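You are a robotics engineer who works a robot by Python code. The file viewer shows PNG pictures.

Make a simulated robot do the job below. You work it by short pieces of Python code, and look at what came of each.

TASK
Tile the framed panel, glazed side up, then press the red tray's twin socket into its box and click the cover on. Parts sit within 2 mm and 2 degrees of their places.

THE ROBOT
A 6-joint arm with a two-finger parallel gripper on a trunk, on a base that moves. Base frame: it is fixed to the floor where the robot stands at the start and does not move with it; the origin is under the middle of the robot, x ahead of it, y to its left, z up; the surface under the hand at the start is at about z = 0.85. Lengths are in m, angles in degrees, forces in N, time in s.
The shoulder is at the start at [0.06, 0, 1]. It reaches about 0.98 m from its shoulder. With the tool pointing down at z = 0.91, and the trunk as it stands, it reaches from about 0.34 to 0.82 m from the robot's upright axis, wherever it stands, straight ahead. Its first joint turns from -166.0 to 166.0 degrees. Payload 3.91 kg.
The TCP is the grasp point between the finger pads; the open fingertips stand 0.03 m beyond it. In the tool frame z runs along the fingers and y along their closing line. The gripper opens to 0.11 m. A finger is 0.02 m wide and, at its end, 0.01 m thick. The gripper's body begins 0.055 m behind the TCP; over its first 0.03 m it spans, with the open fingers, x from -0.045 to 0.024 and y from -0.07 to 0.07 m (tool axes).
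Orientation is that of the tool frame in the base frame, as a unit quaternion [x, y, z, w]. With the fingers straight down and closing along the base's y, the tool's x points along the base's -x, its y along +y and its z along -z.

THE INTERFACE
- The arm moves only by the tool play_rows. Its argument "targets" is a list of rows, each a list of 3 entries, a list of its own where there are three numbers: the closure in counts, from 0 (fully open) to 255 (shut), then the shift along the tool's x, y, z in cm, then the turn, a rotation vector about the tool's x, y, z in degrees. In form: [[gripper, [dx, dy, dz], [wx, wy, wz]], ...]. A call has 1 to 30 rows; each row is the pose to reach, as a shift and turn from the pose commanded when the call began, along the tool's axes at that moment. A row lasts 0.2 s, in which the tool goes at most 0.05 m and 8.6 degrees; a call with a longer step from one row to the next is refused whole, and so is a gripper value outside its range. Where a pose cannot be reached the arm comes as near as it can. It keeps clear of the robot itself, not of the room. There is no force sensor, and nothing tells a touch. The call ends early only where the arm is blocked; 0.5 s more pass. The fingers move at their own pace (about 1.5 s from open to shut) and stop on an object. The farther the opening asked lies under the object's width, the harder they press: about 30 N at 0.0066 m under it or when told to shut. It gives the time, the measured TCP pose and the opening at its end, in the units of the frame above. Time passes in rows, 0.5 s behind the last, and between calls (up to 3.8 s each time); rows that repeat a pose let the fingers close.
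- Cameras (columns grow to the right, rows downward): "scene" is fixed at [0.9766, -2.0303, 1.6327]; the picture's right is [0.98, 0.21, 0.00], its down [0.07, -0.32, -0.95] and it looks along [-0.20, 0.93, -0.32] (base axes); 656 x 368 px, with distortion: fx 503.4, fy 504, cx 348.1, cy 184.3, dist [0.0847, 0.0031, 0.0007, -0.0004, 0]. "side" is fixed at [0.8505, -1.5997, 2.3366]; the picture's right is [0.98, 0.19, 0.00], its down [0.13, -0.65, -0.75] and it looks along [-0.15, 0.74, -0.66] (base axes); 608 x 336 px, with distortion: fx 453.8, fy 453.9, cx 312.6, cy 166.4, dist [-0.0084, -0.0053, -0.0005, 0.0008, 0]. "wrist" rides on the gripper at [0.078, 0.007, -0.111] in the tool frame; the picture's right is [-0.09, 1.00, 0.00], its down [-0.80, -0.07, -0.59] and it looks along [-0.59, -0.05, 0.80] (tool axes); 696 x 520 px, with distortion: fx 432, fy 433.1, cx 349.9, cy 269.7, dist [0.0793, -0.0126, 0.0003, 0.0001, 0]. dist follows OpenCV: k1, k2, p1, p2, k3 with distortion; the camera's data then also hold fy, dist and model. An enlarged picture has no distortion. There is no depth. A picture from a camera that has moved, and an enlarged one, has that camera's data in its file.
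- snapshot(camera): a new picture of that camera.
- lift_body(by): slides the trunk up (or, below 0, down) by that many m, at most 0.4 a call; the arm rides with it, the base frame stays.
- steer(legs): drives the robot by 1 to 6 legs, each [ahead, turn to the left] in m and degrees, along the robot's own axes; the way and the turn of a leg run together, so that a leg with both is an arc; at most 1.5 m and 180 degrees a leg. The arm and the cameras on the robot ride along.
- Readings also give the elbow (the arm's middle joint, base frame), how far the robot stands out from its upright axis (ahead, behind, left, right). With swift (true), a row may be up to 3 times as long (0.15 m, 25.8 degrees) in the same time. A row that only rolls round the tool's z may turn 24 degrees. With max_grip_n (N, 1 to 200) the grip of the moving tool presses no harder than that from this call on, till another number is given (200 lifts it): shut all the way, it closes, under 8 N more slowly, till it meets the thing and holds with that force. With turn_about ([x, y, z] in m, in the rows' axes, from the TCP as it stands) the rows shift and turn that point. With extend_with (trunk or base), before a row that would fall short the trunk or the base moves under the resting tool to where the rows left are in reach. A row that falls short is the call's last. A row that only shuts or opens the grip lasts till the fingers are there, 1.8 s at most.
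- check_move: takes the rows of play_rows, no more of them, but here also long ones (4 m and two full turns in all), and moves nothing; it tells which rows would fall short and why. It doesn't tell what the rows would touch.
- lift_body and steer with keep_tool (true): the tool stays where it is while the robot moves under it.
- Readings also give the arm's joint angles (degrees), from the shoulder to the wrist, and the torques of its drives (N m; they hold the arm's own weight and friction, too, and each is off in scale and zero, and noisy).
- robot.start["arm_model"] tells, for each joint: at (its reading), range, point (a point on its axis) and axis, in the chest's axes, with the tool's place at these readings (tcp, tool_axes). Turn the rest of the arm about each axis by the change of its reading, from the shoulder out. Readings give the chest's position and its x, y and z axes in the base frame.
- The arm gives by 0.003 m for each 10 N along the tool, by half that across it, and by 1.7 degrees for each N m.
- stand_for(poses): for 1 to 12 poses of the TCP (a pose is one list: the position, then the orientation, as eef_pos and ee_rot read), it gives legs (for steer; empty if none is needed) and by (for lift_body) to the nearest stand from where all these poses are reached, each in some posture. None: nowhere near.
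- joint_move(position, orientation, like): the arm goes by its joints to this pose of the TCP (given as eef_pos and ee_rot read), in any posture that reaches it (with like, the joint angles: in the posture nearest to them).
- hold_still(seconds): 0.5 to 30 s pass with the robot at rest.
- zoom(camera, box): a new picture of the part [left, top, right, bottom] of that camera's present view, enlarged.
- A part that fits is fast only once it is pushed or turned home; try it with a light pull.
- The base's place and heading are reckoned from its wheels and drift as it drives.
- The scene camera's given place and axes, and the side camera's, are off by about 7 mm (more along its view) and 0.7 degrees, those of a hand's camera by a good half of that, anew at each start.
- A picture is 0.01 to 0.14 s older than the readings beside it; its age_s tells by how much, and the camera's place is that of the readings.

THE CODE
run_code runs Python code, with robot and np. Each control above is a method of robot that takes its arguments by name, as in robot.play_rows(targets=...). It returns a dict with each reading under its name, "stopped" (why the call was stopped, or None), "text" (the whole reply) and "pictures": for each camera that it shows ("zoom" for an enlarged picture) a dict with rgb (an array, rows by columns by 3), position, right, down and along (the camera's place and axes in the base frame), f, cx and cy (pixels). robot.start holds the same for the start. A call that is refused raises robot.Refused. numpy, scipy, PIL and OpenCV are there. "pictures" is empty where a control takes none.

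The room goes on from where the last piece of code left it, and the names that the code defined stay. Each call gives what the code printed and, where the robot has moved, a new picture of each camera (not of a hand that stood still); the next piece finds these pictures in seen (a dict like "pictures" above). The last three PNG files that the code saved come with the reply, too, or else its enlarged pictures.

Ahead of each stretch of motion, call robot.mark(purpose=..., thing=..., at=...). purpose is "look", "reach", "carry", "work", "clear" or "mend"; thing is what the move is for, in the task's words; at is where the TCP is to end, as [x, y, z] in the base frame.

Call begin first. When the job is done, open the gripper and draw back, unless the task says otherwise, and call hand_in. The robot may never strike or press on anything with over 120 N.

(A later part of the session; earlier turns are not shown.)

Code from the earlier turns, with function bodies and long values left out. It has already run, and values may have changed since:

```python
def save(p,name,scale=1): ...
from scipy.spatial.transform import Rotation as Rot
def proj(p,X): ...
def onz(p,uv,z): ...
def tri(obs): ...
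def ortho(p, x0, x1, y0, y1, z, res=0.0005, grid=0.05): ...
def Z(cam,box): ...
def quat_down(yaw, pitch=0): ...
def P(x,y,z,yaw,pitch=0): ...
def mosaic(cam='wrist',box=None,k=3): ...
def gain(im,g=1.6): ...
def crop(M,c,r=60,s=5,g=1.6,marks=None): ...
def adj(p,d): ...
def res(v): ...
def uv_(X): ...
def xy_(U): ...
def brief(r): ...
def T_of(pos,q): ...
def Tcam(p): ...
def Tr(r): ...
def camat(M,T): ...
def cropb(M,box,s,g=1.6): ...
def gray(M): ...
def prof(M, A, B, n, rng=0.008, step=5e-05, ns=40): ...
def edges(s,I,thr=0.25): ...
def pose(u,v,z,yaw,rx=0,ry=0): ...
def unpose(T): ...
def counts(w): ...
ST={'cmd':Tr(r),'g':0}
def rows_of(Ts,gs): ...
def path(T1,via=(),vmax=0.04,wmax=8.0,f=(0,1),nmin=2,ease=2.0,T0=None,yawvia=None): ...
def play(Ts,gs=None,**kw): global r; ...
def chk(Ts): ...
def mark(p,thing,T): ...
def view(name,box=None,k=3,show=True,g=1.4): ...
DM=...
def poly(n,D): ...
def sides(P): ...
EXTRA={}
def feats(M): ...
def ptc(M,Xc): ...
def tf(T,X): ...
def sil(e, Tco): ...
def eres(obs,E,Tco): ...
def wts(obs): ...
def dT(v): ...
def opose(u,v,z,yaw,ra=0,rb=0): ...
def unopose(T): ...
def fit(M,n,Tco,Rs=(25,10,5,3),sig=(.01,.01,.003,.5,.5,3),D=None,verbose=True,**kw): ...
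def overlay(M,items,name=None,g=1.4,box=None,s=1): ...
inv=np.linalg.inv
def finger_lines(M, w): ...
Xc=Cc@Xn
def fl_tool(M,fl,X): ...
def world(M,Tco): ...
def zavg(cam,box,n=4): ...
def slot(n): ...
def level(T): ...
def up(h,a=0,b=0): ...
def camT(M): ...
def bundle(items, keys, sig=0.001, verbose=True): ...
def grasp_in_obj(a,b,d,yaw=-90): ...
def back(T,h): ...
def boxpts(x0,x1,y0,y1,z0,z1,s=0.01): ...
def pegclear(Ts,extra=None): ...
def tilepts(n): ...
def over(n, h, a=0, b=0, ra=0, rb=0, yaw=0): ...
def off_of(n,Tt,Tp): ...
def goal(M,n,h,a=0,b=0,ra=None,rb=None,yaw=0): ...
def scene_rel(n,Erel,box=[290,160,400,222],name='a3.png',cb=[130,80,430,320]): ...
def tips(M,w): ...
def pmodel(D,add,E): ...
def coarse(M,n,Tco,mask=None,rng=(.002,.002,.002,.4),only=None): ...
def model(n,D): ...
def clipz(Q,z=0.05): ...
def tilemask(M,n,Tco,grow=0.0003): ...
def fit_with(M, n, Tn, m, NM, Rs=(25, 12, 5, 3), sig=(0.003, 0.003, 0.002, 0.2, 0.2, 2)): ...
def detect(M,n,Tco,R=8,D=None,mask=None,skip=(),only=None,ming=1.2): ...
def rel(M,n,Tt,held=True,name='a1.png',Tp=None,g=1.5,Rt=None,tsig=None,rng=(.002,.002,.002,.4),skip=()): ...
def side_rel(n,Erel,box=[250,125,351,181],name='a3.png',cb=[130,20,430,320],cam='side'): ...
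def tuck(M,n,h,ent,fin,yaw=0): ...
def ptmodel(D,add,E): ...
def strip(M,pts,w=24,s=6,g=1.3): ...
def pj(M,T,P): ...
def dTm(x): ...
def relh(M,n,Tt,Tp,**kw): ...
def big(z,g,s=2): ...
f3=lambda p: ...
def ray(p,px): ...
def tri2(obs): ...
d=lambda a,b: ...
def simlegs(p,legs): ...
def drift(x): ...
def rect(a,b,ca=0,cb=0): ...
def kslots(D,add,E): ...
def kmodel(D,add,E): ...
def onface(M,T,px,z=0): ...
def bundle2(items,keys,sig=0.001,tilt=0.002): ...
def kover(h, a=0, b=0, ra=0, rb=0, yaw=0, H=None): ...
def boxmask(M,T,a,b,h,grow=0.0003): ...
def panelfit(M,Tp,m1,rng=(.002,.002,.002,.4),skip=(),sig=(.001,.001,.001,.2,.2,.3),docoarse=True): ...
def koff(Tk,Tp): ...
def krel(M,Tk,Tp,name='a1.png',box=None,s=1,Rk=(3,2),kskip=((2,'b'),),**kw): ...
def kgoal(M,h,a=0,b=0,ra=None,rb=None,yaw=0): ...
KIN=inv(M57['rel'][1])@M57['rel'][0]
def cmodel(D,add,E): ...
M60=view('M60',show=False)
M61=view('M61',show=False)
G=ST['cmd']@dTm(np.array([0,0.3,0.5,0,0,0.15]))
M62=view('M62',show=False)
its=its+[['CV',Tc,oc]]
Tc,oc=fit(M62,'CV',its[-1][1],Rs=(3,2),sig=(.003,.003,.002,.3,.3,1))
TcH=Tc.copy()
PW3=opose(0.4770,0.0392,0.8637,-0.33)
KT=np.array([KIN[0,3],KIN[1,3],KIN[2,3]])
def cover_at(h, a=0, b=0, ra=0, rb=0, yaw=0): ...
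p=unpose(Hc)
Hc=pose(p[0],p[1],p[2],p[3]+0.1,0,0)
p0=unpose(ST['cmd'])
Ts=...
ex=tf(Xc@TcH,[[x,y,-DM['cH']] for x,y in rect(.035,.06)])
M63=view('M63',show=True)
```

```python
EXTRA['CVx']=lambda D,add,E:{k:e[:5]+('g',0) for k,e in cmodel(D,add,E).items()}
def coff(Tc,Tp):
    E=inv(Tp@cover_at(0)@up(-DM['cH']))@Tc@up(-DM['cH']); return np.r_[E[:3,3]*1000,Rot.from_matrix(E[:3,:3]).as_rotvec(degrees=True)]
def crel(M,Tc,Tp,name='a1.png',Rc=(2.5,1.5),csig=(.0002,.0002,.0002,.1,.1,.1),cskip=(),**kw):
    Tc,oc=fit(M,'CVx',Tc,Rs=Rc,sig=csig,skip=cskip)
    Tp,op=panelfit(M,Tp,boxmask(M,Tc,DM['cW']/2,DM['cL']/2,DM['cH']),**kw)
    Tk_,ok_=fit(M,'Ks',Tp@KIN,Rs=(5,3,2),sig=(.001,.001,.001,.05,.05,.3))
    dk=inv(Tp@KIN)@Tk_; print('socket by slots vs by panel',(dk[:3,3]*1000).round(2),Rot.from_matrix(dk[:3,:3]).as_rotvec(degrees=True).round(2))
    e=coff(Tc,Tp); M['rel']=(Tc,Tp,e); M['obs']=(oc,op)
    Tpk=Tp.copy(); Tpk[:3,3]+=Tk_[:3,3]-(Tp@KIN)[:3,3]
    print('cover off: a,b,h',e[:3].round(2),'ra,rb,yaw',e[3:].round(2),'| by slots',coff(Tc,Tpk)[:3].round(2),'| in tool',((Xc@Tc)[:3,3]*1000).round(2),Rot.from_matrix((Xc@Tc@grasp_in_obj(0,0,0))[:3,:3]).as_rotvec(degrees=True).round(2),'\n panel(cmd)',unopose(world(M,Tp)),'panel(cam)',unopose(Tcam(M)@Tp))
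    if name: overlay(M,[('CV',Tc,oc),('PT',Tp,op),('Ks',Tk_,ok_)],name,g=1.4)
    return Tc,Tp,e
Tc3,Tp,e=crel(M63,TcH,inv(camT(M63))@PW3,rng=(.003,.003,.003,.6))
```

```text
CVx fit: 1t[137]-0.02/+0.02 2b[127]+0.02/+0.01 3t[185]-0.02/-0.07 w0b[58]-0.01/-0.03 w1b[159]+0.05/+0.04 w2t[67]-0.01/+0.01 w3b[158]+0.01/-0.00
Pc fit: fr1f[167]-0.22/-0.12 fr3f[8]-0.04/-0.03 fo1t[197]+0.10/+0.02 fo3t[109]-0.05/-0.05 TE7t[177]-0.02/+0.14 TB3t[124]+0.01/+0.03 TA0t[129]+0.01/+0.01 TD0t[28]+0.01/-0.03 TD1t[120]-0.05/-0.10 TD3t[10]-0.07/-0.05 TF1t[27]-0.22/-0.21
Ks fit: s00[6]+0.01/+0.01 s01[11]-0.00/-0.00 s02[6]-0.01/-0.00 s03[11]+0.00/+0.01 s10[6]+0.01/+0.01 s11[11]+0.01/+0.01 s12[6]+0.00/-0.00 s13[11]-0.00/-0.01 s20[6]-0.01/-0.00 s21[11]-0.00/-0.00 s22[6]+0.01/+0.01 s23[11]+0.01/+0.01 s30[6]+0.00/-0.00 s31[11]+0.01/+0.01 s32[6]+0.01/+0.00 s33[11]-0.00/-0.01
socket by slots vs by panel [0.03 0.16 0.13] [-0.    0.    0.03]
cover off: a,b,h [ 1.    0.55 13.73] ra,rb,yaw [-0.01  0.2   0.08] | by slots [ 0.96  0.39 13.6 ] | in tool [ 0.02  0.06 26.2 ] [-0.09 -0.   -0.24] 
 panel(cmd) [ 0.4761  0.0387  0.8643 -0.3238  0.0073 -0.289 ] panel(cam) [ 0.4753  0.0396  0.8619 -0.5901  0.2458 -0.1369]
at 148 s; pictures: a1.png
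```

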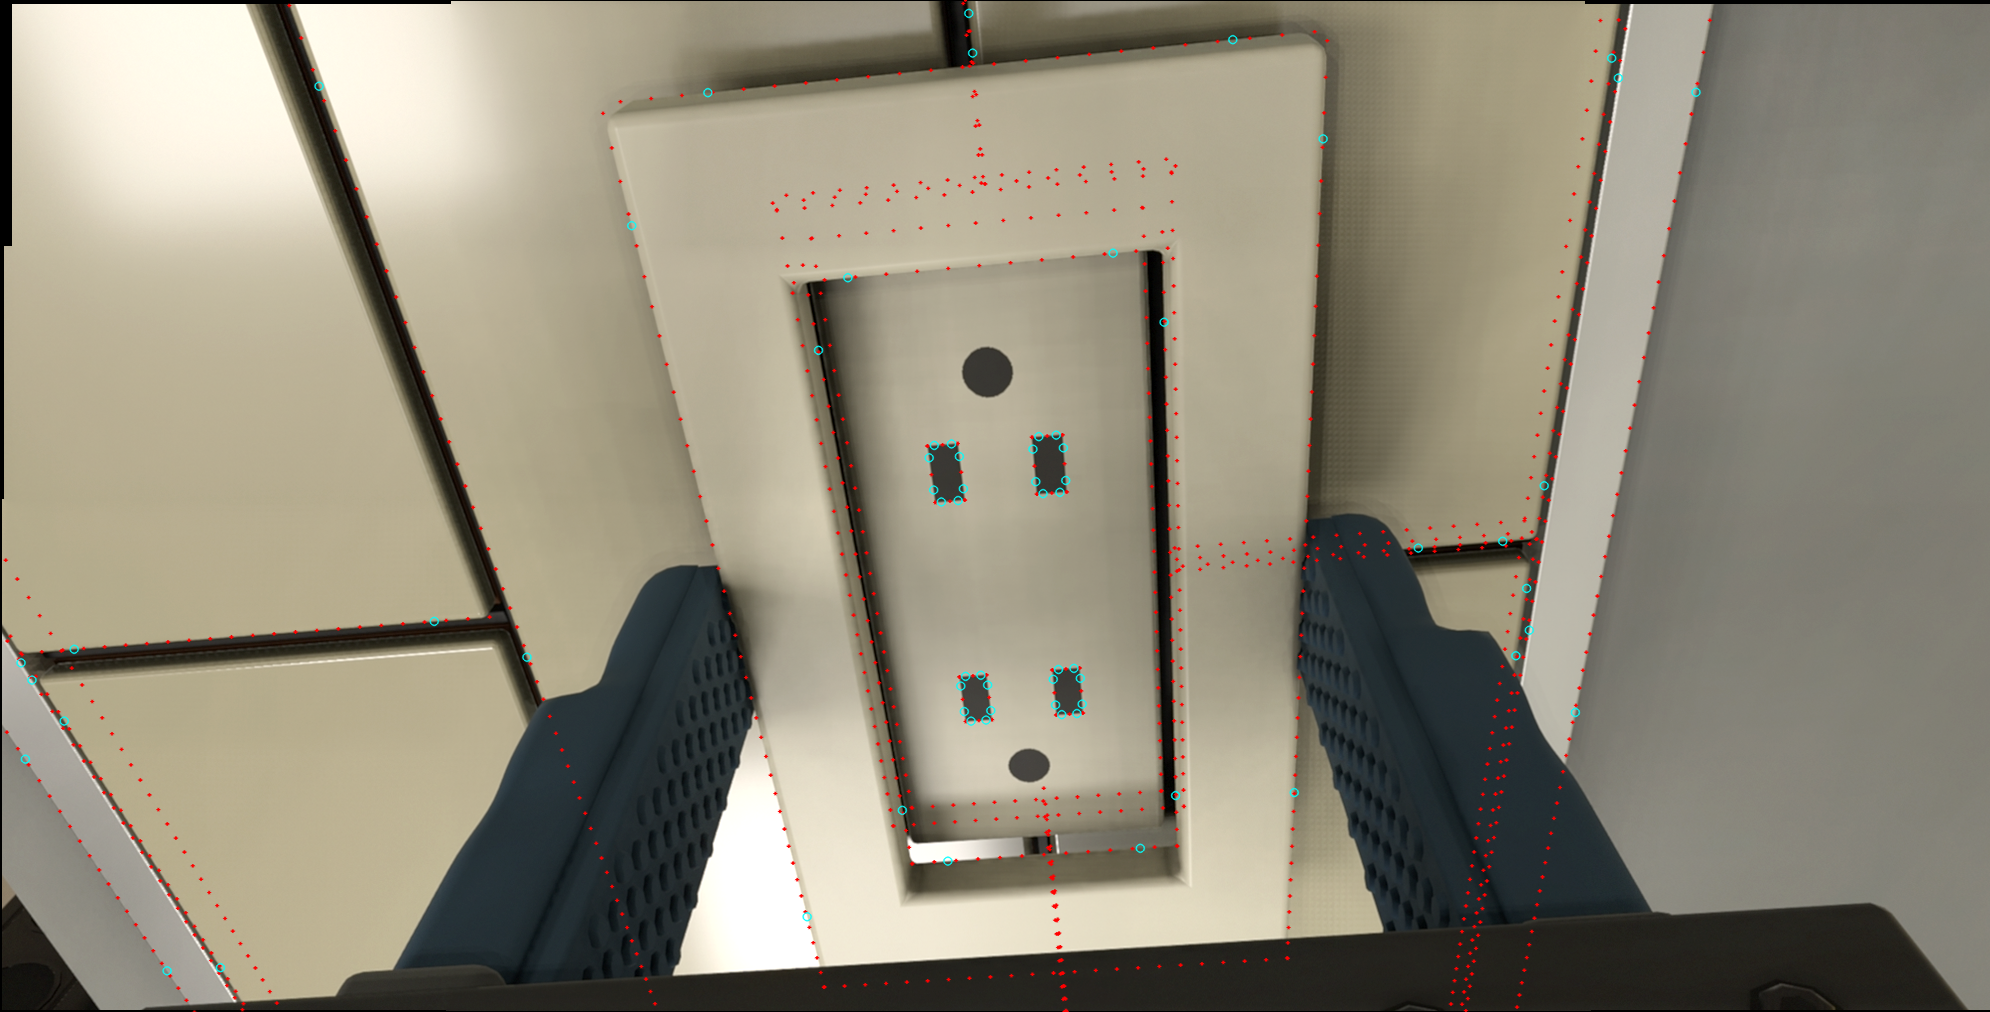

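```python
def cgoal(M,h,a=0,b=0,ra=None,rb=None,yaw=0):
    Tc,Tp,e=M['rel']
    return world(M,Tp)@cover_at(h,a,b,e[3] if ra is None else ra,e[4] if rb is None else rb,yaw)@inv(world(M,Tc))@M['cmd']
play([cgoal(M63,0.0124,0.0001,-0.0001,yaw=0.04),cgoal(M63,0.0106,-0.0002,-0.0004,yaw=0.02)])
M64=view('M64',show=False)
Tc3,Tp,e=crel(M64,M63['rel'][0],inv(camT(M64))@world(M63,M63['rel'][1])@up(-0.001))
```

```text
cmd  [  0.5122  -0.012    0.9165 -90.6144  -0.       0.0001]
read [  0.5105  -0.0118   0.9158 -90.5672   0.0751   0.0865] w 0.0688 t 148.6
q [-49.8, 37.9, 0.0, 85.3, 0.2, 56.7, 140.0] tau [-0.07, -18.61, 0.34, -7.12, -0.03, 0.01, -0.13] chest [0.1267, -0.4582, 1.0]
M64 cam in tool [ 0.0793  0.0081 -0.1129] [-27.5658 -30.0447  91.5087] tool by cam [  0.5118  -0.0104   0.9176 -90.4884  -0.       0.1425]
CVx fit: 1t[147]-0.06/+0.01 2b[127]+0.01/+0.01 3t[188]-0.00/-0.03 w0b[64]-0.03/+0.02 w1b[159]-0.03/-0.01 w2t[67]+0.00/+0.01 w3b[159]-0.01/-0.02
Pc fit: fr1f[175]-0.21/-0.13 fr3f[8]-0.05/-0.04 fo1t[202]+0.09/+0.03 fo3t[106]-0.04/-0.05 TE7t[173]-0.02/+0.12 TB3t[122]+0.02/+0.03 TA0t[128]+0.01/+0.01 TD0t[34]+0.01/-0.03 TD1t[117]-0.05/-0.08 TD3t[10]-0.09/-0.07 TF1t[37]-0.18/-0.21
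Ks fit: s00[6]+0.01/+0.01 s01[11]-0.00/-0.00 s02[6]-0.01/-0.01 s03[11]+0.01/+0.01 s10[6]+0.01/-0.00 s11[11]+0.01/+0.01 s12[6]+0.00/+0.00 s13[11]-0.01/-0.01 s20[6]-0.01/-0.01 s21[11]+0.00/-0.01 s22[6]+0.01/+0.01 s23[11]+0.01/+0.01 s30[6]+0.00/+0.00 s31[11]+0.01/+0.01 s32[6]+0.00/-0.00 s33[11]-0.00/-0.00
socket by slots vs by panel [0.05 0.14 0.09] [-0.    0.    0.03]
cover off: a,b,h [-1.01 -0.99 11.17] ra,rb,yaw [-0.04  0.26  0.08] | by slots [-1.06 -1.13 11.08] | in tool [ 0.02  0.08 26.21] [-0.08  0.01 -0.25] 
 panel(cmd) [ 0.477   0.0393  0.8638 -0.3741  0.0465 -0.3369] panel(cam) [ 0.4757  0.0404  0.8622 -0.5184  0.189  -0.3369]
at 149 s; pictures: scene, wrist, side, a1.png
```

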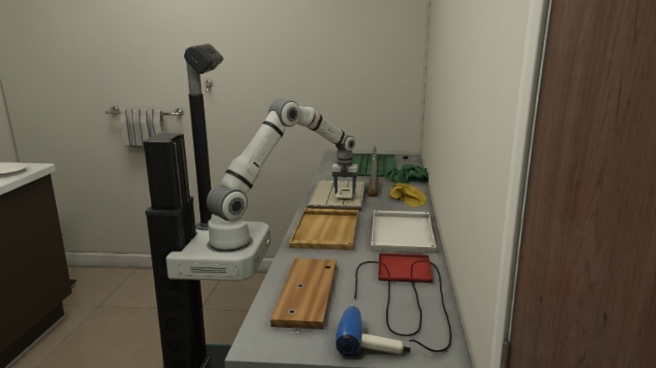

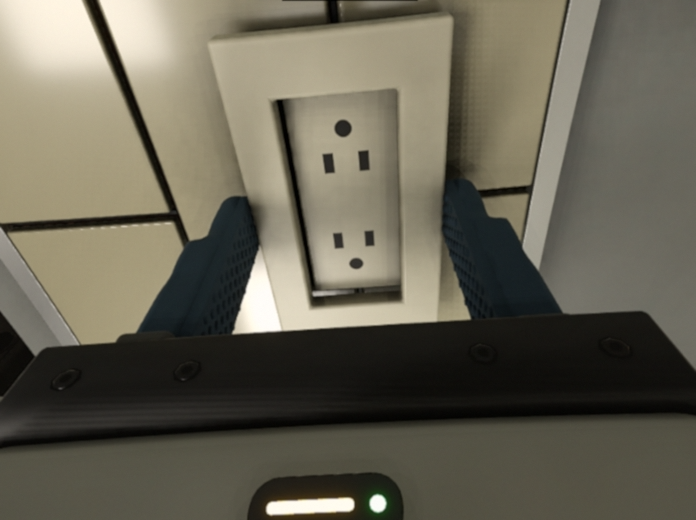

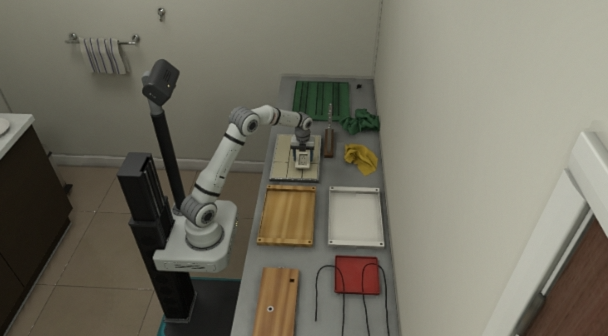

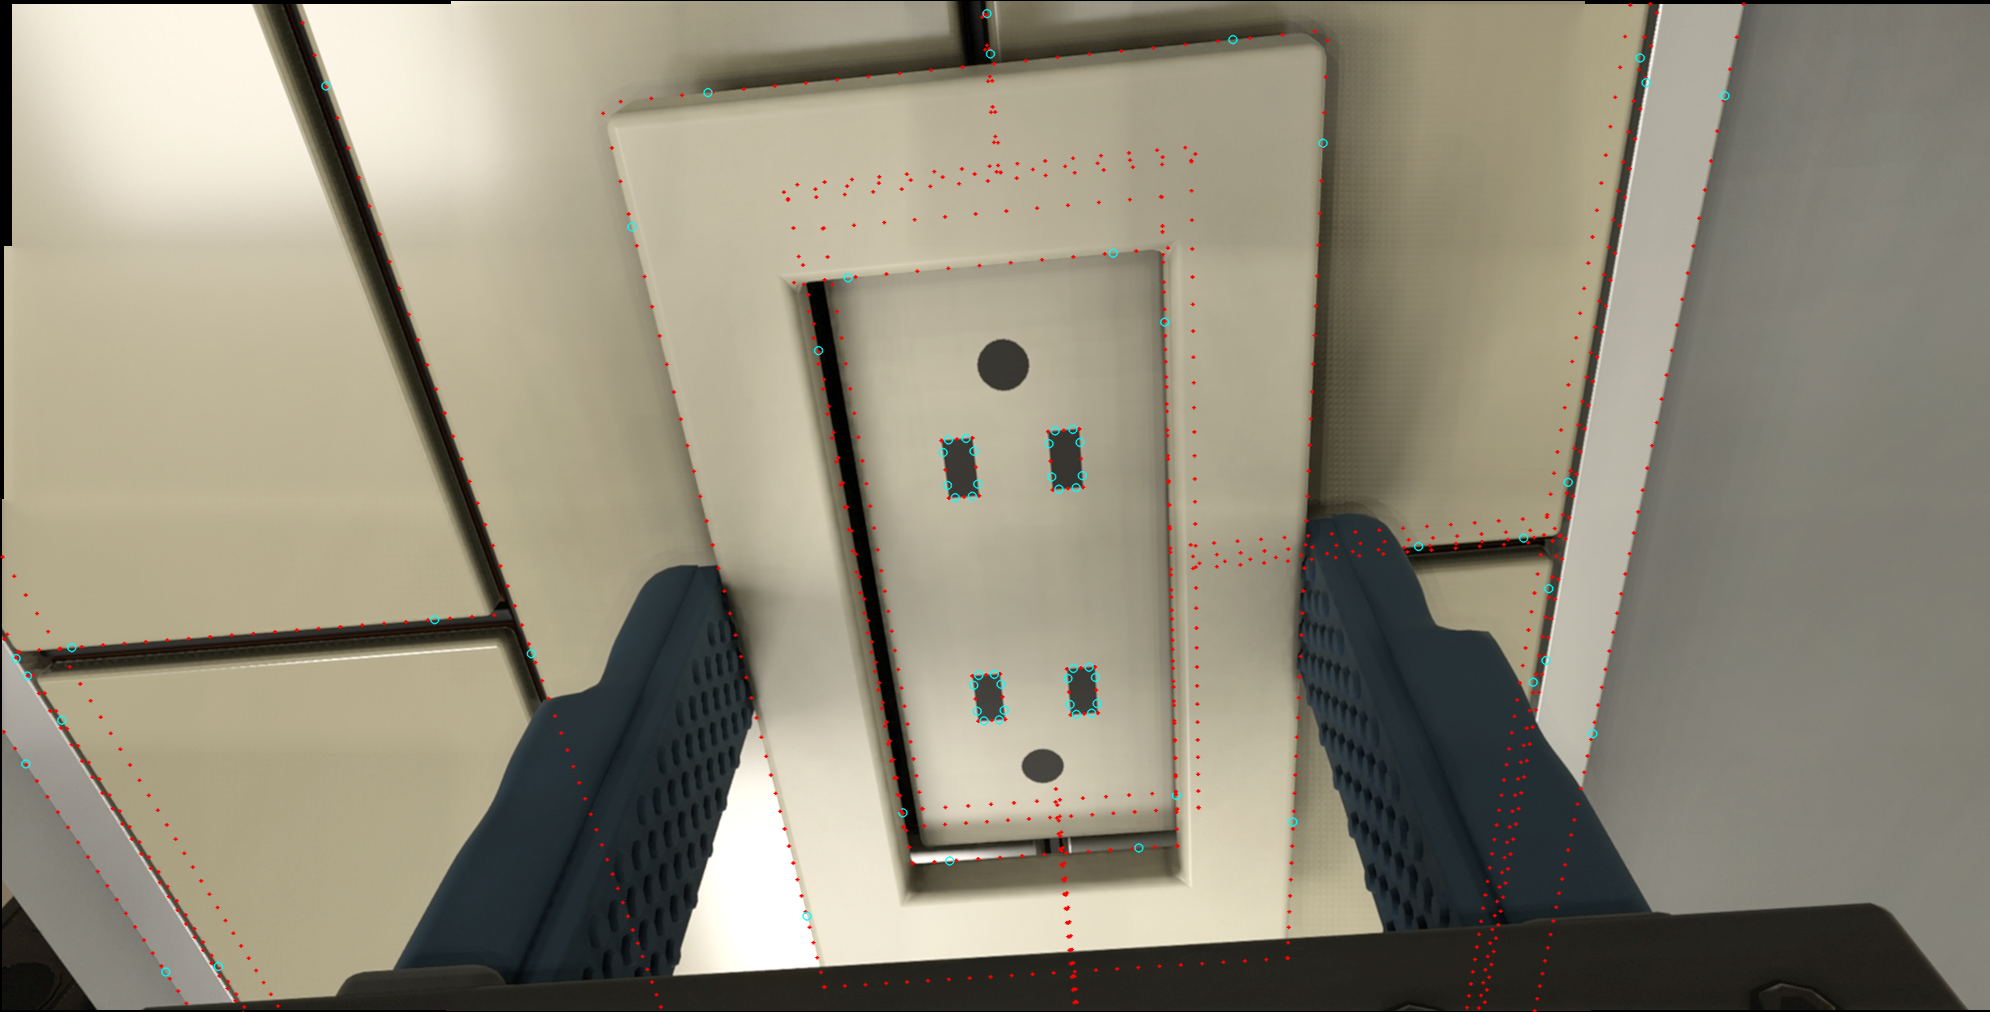

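```python
play([cgoal(M64,0.0109,-0.00035,-0.0003,yaw=0.04)])
M65=view('M65',show=False)
Tc3,Tp,e=crel(M65,M64['rel'][0],inv(camT(M65))@world(M64,M64['rel'][1]))
```

```text
cmd  [  0.5128  -0.0113   0.9162 -90.6513  -0.       0.    ]
read [  0.5119  -0.0103   0.9162 -90.5672   0.0751   0.0865] w 0.0688 t 149.1
q [-49.8, 38.2, 0.0, 84.9, 0.2, 56.9, 140.0] tau [-0.19, -18.47, 0.04, -7.04, -0.01, -0.01, -0.09] chest [0.1269, -0.458, 1.0]
M65 cam in tool [ 0.079   0.0071 -0.1128] [-27.4604 -30.1611  91.5125] tool by cam [  0.512   -0.0092   0.9179 -90.5371   0.1291   0.1413]
CVx fit: 1t[148]-0.02/+0.03 2b[127]+0.02/+0.01 3t[189]-0.03/-0.08 w0b[62]-0.04/+0.01 w1b[159]+0.01/+0.02 w2t[67]+0.00/+0.01 w3b[159]-0.02/-0.05
Pc fit: fr1f[166]-0.20/-0.12 fr3f[7]-0.04/-0.04 fo1t[197]+0.08/+0.02 fo3t[99]-0.04/-0.05 TE7t[175]-0.03/+0.12 TB3t[119]+0.02/+0.03 TA0t[129]+0.01/+0.01 TD0t[29]+0.00/-0.03 TD1t[120]-0.06/-0.09 TD3t[11]-0.10/-0.07 TF1t[28]-0.23/-0.22
Ks fit: s00[6]+0.02/+0.01 s01[11]-0.00/-0.00 s02[6]-0.00/-0.01 s03[11]+0.01/+0.01 s10[6]-0.00/-0.00 s11[11]+0.01/+0.00 s12[6]+0.00/+0.00 s13[11]-0.00/-0.01 s20[6]-0.01/-0.01 s21[11]-0.00/-0.00 s22[6]+0.01/+0.01 s23[11]+0.01/+0.01 s30[6]+0.01/+0.00 s31[11]+0.01/+0.01 s32[6]+0.00/+0.00 s33[11]-0.00/-0.01
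socket by slots vs by panel [0.05 0.13 0.08] [-0.    0.    0.03]
cover off: a,b,h [ 0.7   0.35 10.94] ra,rb,yaw [0.   0.24 0.07] | by slots [ 0.65  0.22 10.87] | in tool [ 0.03  0.05 26.21] [-0.07  0.01 -0.23] 
 panel(cmd) [ 0.476   0.0387  0.8637 -0.4163  0.0085 -0.302 ] panel(cam) [ 0.4741  0.0404  0.8628 -0.5724  0.1496 -0.1728]
at 149 s; pictures: scene, wrist, side, a1.png
```

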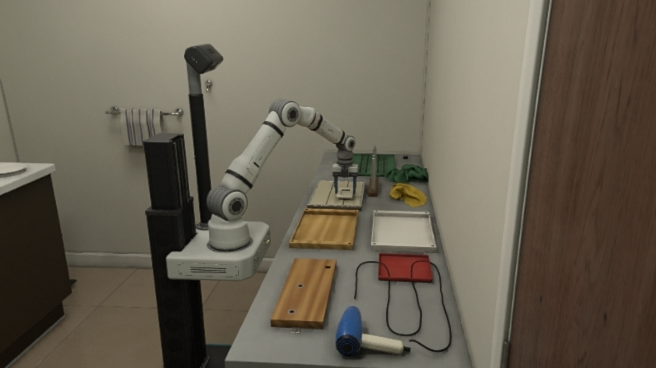

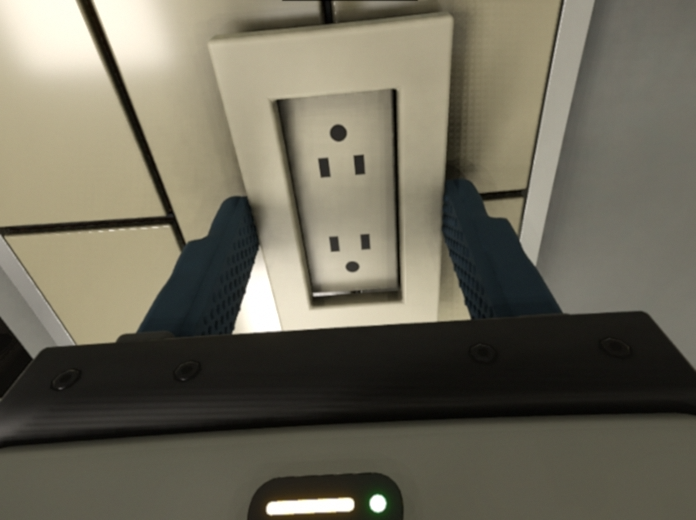

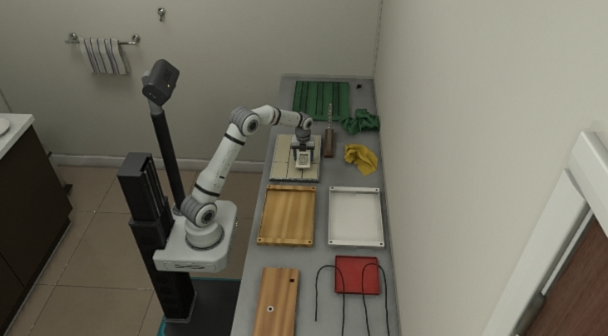

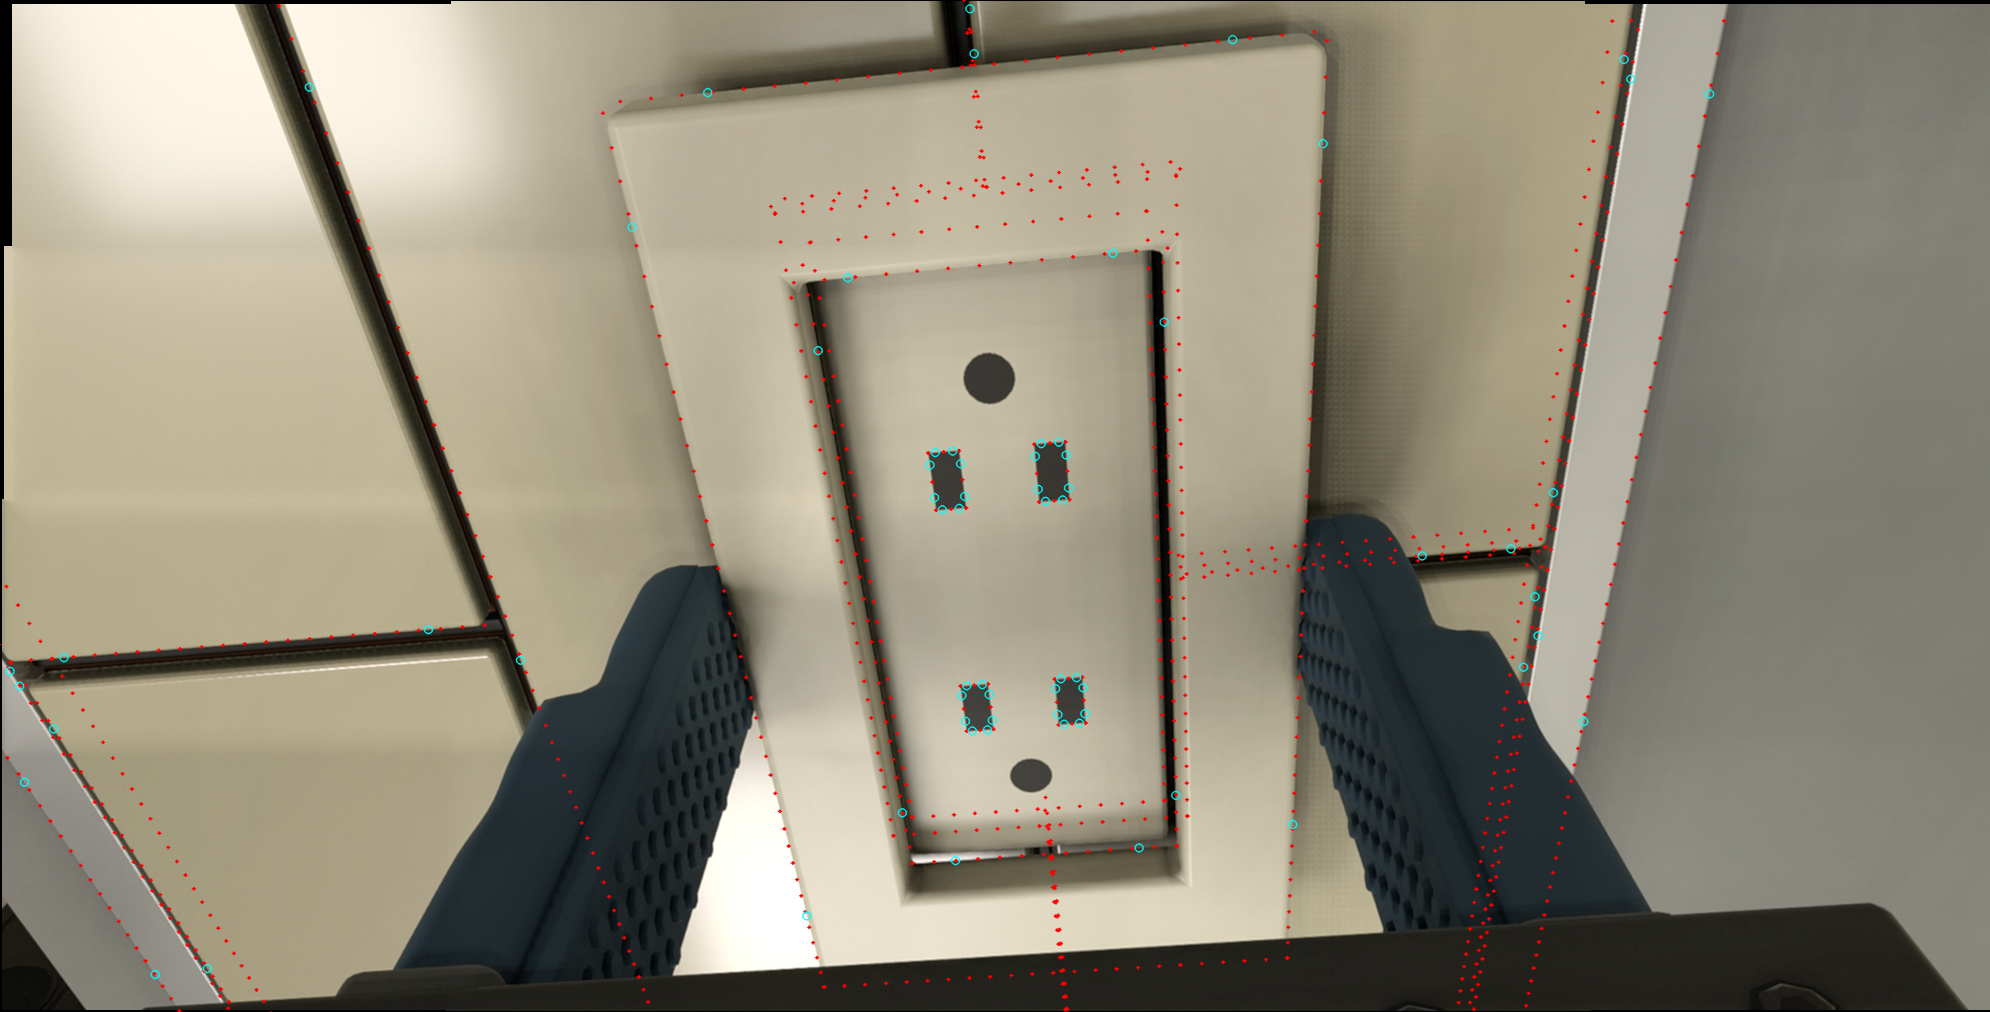

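```python
play([cgoal(M65,0.0098,0.0005,0.00028,yaw=0.05),cgoal(M65,0.0078,0.00045,0.00025,yaw=0.05)])
M66=view('M66',show=False)
Tc3,Tp,e=crel(M66,M65['rel'][0],inv(camT(M66))@world(M65,M65['rel'][1])@up(-0.001),Rc=(6,3,1.5),csig=(.0005,.0005,.0005,.5,.2,.2),cskip=(('w',0,'b'),('w',1,'b'),('w',3,'b')))
```

```text
cmd  [  0.5126  -0.0114   0.9131 -90.6705  -0.      -0.    ]
read [  0.5107  -0.0111   0.9129 -90.5672   0.1503   0.173 ] w 0.0688 t 149.7
q [-49.8, 38.4, 0.0, 85.0, 0.3, 56.6, 140.0] tau [0.02, -18.75, 0.11, -6.86, -0.16, -0.25, -0.13] chest [0.1268, -0.4581, 1.0]
M66 cam in tool [ 0.0804  0.0092 -0.113 ] [-27.6721 -30.2798  91.4168] tool by cam [  0.513   -0.0091   0.9151 -90.4647   0.1766   0.0125]
CVx fit: 1t[156]-0.01/-0.00 2b[127]+0.02/+0.00 3t[190]-0.01/-0.00 w2t[67]+0.00/+0.02
Pc fit: fr1f[161]-0.20/-0.13 fo1t[198]+0.07/+0.03 fo3t[90]-0.03/-0.05 TE7t[174]-0.02/+0.13 TB3t[114]+0.02/+0.03 TA0t[128]+0.02/+0.01 TD0t[29]+0.00/-0.03 TD1t[121]-0.06/-0.09 TD3t[10]-0.09/-0.07 TF1t[29]-0.23/-0.22
Ks fit: s00[6]+0.01/+0.01 s01[11]-0.00/-0.00 s02[6]-0.00/-0.00 s03[11]+0.01/+0.01 s10[6]-0.00/+0.00 s11[11]+0.01/+0.01 s12[6]+0.01/+0.00 s13[11]-0.00/-0.01 s20[6]-0.00/-0.00 s21[11]-0.00/-0.01 s22[6]+0.02/+0.01 s23[11]+0.01/+0.01 s30[6]+0.01/+0.01 s31[11]+0.01/+0.01 s32[6]+0.00/+0.00 s33[11]-0.00/-0.00
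socket by slots vs by panel [0.05 0.12 0.08] [-0.    0.    0.04]
cover off: a,b,h [0.56 0.58 8.44] ra,rb,yaw [0.1  0.27 0.07] | by slots [0.51 0.46 8.36] | in tool [ 0.02  0.07 26.3 ] [-0.06  0.13 -0.23] 
 panel(cmd) [ 0.4759  0.0384  0.863  -0.4347  0.0373 -0.3253] panel(cam) [ 0.4751  0.0401  0.8623 -0.499   0.0498 -0.1487]
at 150 s; pictures: scene, wrist, side, a1.png
```

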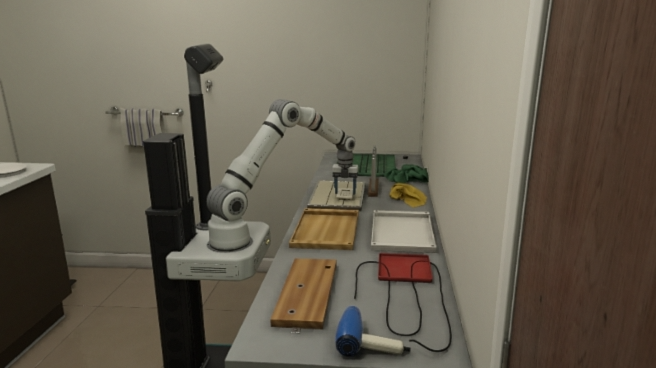

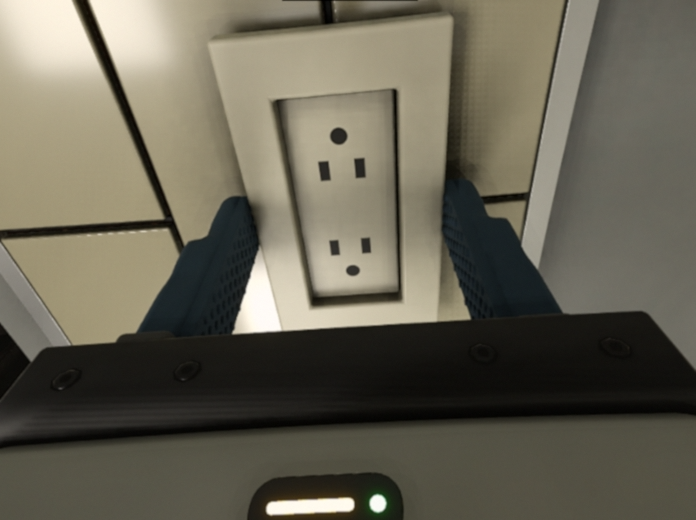

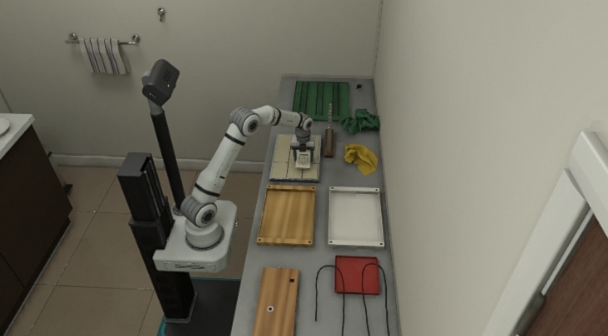

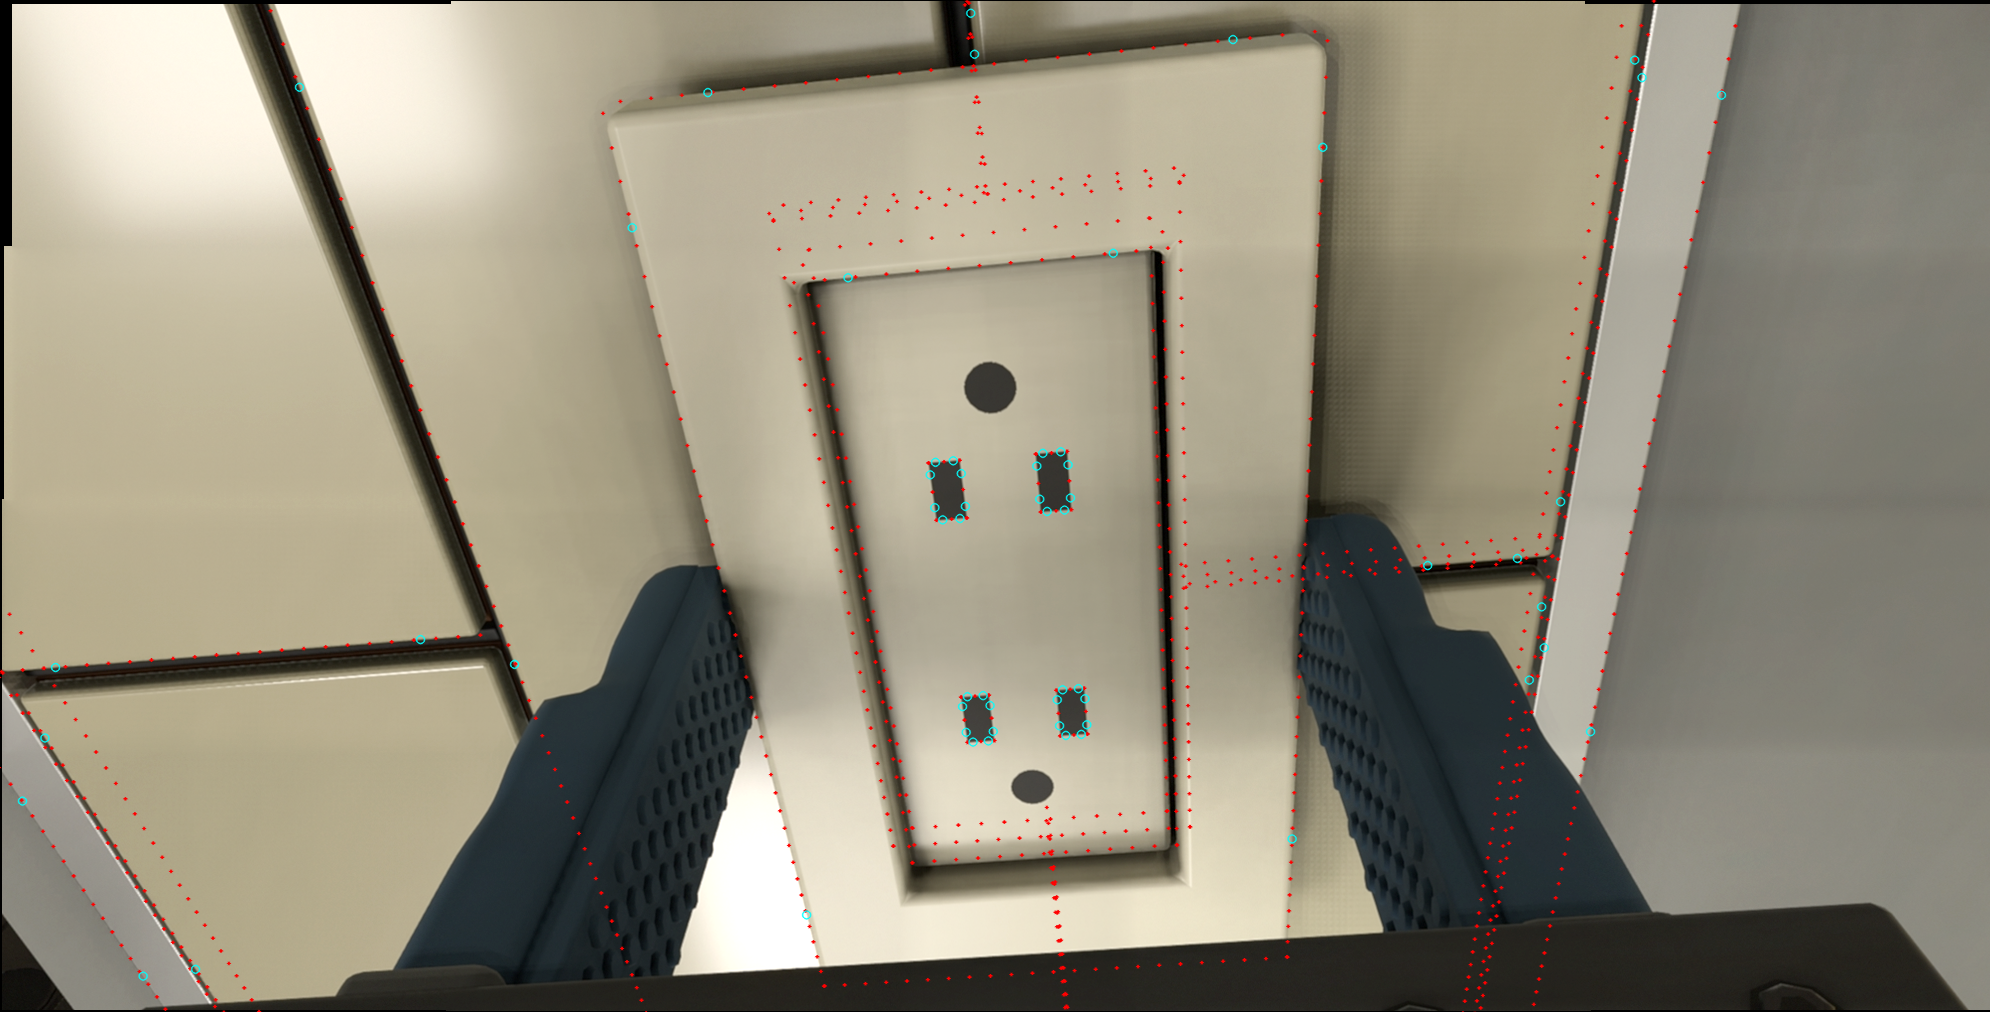

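```python
Gs=[cgoal(M66,h,a,b,yaw=0.03) for h,a,b in ((0.0055,0.0003,0.0003),(0.002,0.0002,0.0002),(-0.0015,0.0002,0.0002),(-0.0055,0.0002,0.0002),(-0.009,0.0002,0.0002),(-0.0115,0.0002,0.0002))]
ZC=cgoal(M66,0,0.0002,0.0002,yaw=0.03)
mark('work','click the cover on',ZC)
play(Gs)
M67=view('M67',show=False)
Tp0=inv(ZC@Xc)@world(M66,M66['rel'][1])
Tc3,Tp,e=crel(M67,M66['rel'][0],Tp0,rng=(.002,.002,.004,.4),Rc=(6,3,1.5),csig=(.0005,.0005,.0005,.5,.2,.2),cskip=(('w',0,'b'),('w',1,'b'),('w',3,'b'),('w',2,'t')))
z=zavg('scene',[315,170,375,210],3); save(big(z,1.6,3),'a3.png')
```

```text
cmd  [  0.5124  -0.0118   0.8931 -90.707    0.0001  -0.0001]
read [  0.5111  -0.0102   0.9053 -90.5672  -0.1092   0.3984] w 0.0688 t 151.1
q [-49.8, 39.0, 0.0, 85.4, 0.2, 55.4, 140.0] tau [-0.33, -5.58, 0.39, 0.3, 0.17, -0.75, -0.14] chest [0.1271, -0.4612, 0.9996]
M67 cam in tool [ 0.079   0.0069 -0.1132] [-27.5776 -30.2989  91.437 ] tool by cam [  0.5109  -0.0094   0.9077 -90.4981  -0.0221   0.2889]
CVx fit: 1t[167]+0.00/-0.00 2b[129]+0.01/-0.01 3t[188]-0.01/+0.01
Pc fit: fr1f[170]-0.21/-0.12 fr3f[19]-0.04/-0.05 fo1t[200]+0.09/+0.02 fo3t[57]-0.05/-0.06 TE7t[175]-0.05/+0.12 TB3t[91]+0.01/+0.02 TA0t[123]+0.02/+0.01 TD0t[31]-0.00/-0.04 TD1t[121]-0.05/-0.09 TD3t[10]-0.09/-0.08 TF1t[34]-0.18/-0.20
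Ks fit: s00[6]+0.02/+0.01 s01[11]-0.00/+0.00 s02[6]-0.00/-0.00 s03[11]+0.00/+0.01 s10[6]+0.02/+0.00 s11[11]+0.01/+0.01 s12[6]+0.01/+0.01 s13[11]-0.00/-0.00 s20[6]-0.00/-0.00 s21[11]-0.01/-0.01 s22[6]+0.02/+0.02 s23[11]+0.01/+0.01 s30[6]+0.01/+0.01 s31[11]+0.01/+0.01 s32[6]+0.01/+0.00 s33[11]-0.01/-0.00
socket by slots vs by panel [0.05 0.15 0.13] [-0.    0.    0.03]
cover off: a,b,h [0.03 0.16 0.75] ra,rb,yaw [0.1  0.09 0.06] | by slots [-0.02  0.01  0.62] | in tool [ 0.01  0.07 26.28] [-0.05 -0.01 -0.23] 
 panel(cmd) [ 0.4761  0.0384  0.8507 -0.469  -0.1128 -0.145 ] panel(cam) [ 0.4737  0.0404  0.8627 -0.5304  0.1762 -0.167 ]
at 151 s; pictures: scene, wrist, side, a1.png, a3.png
```

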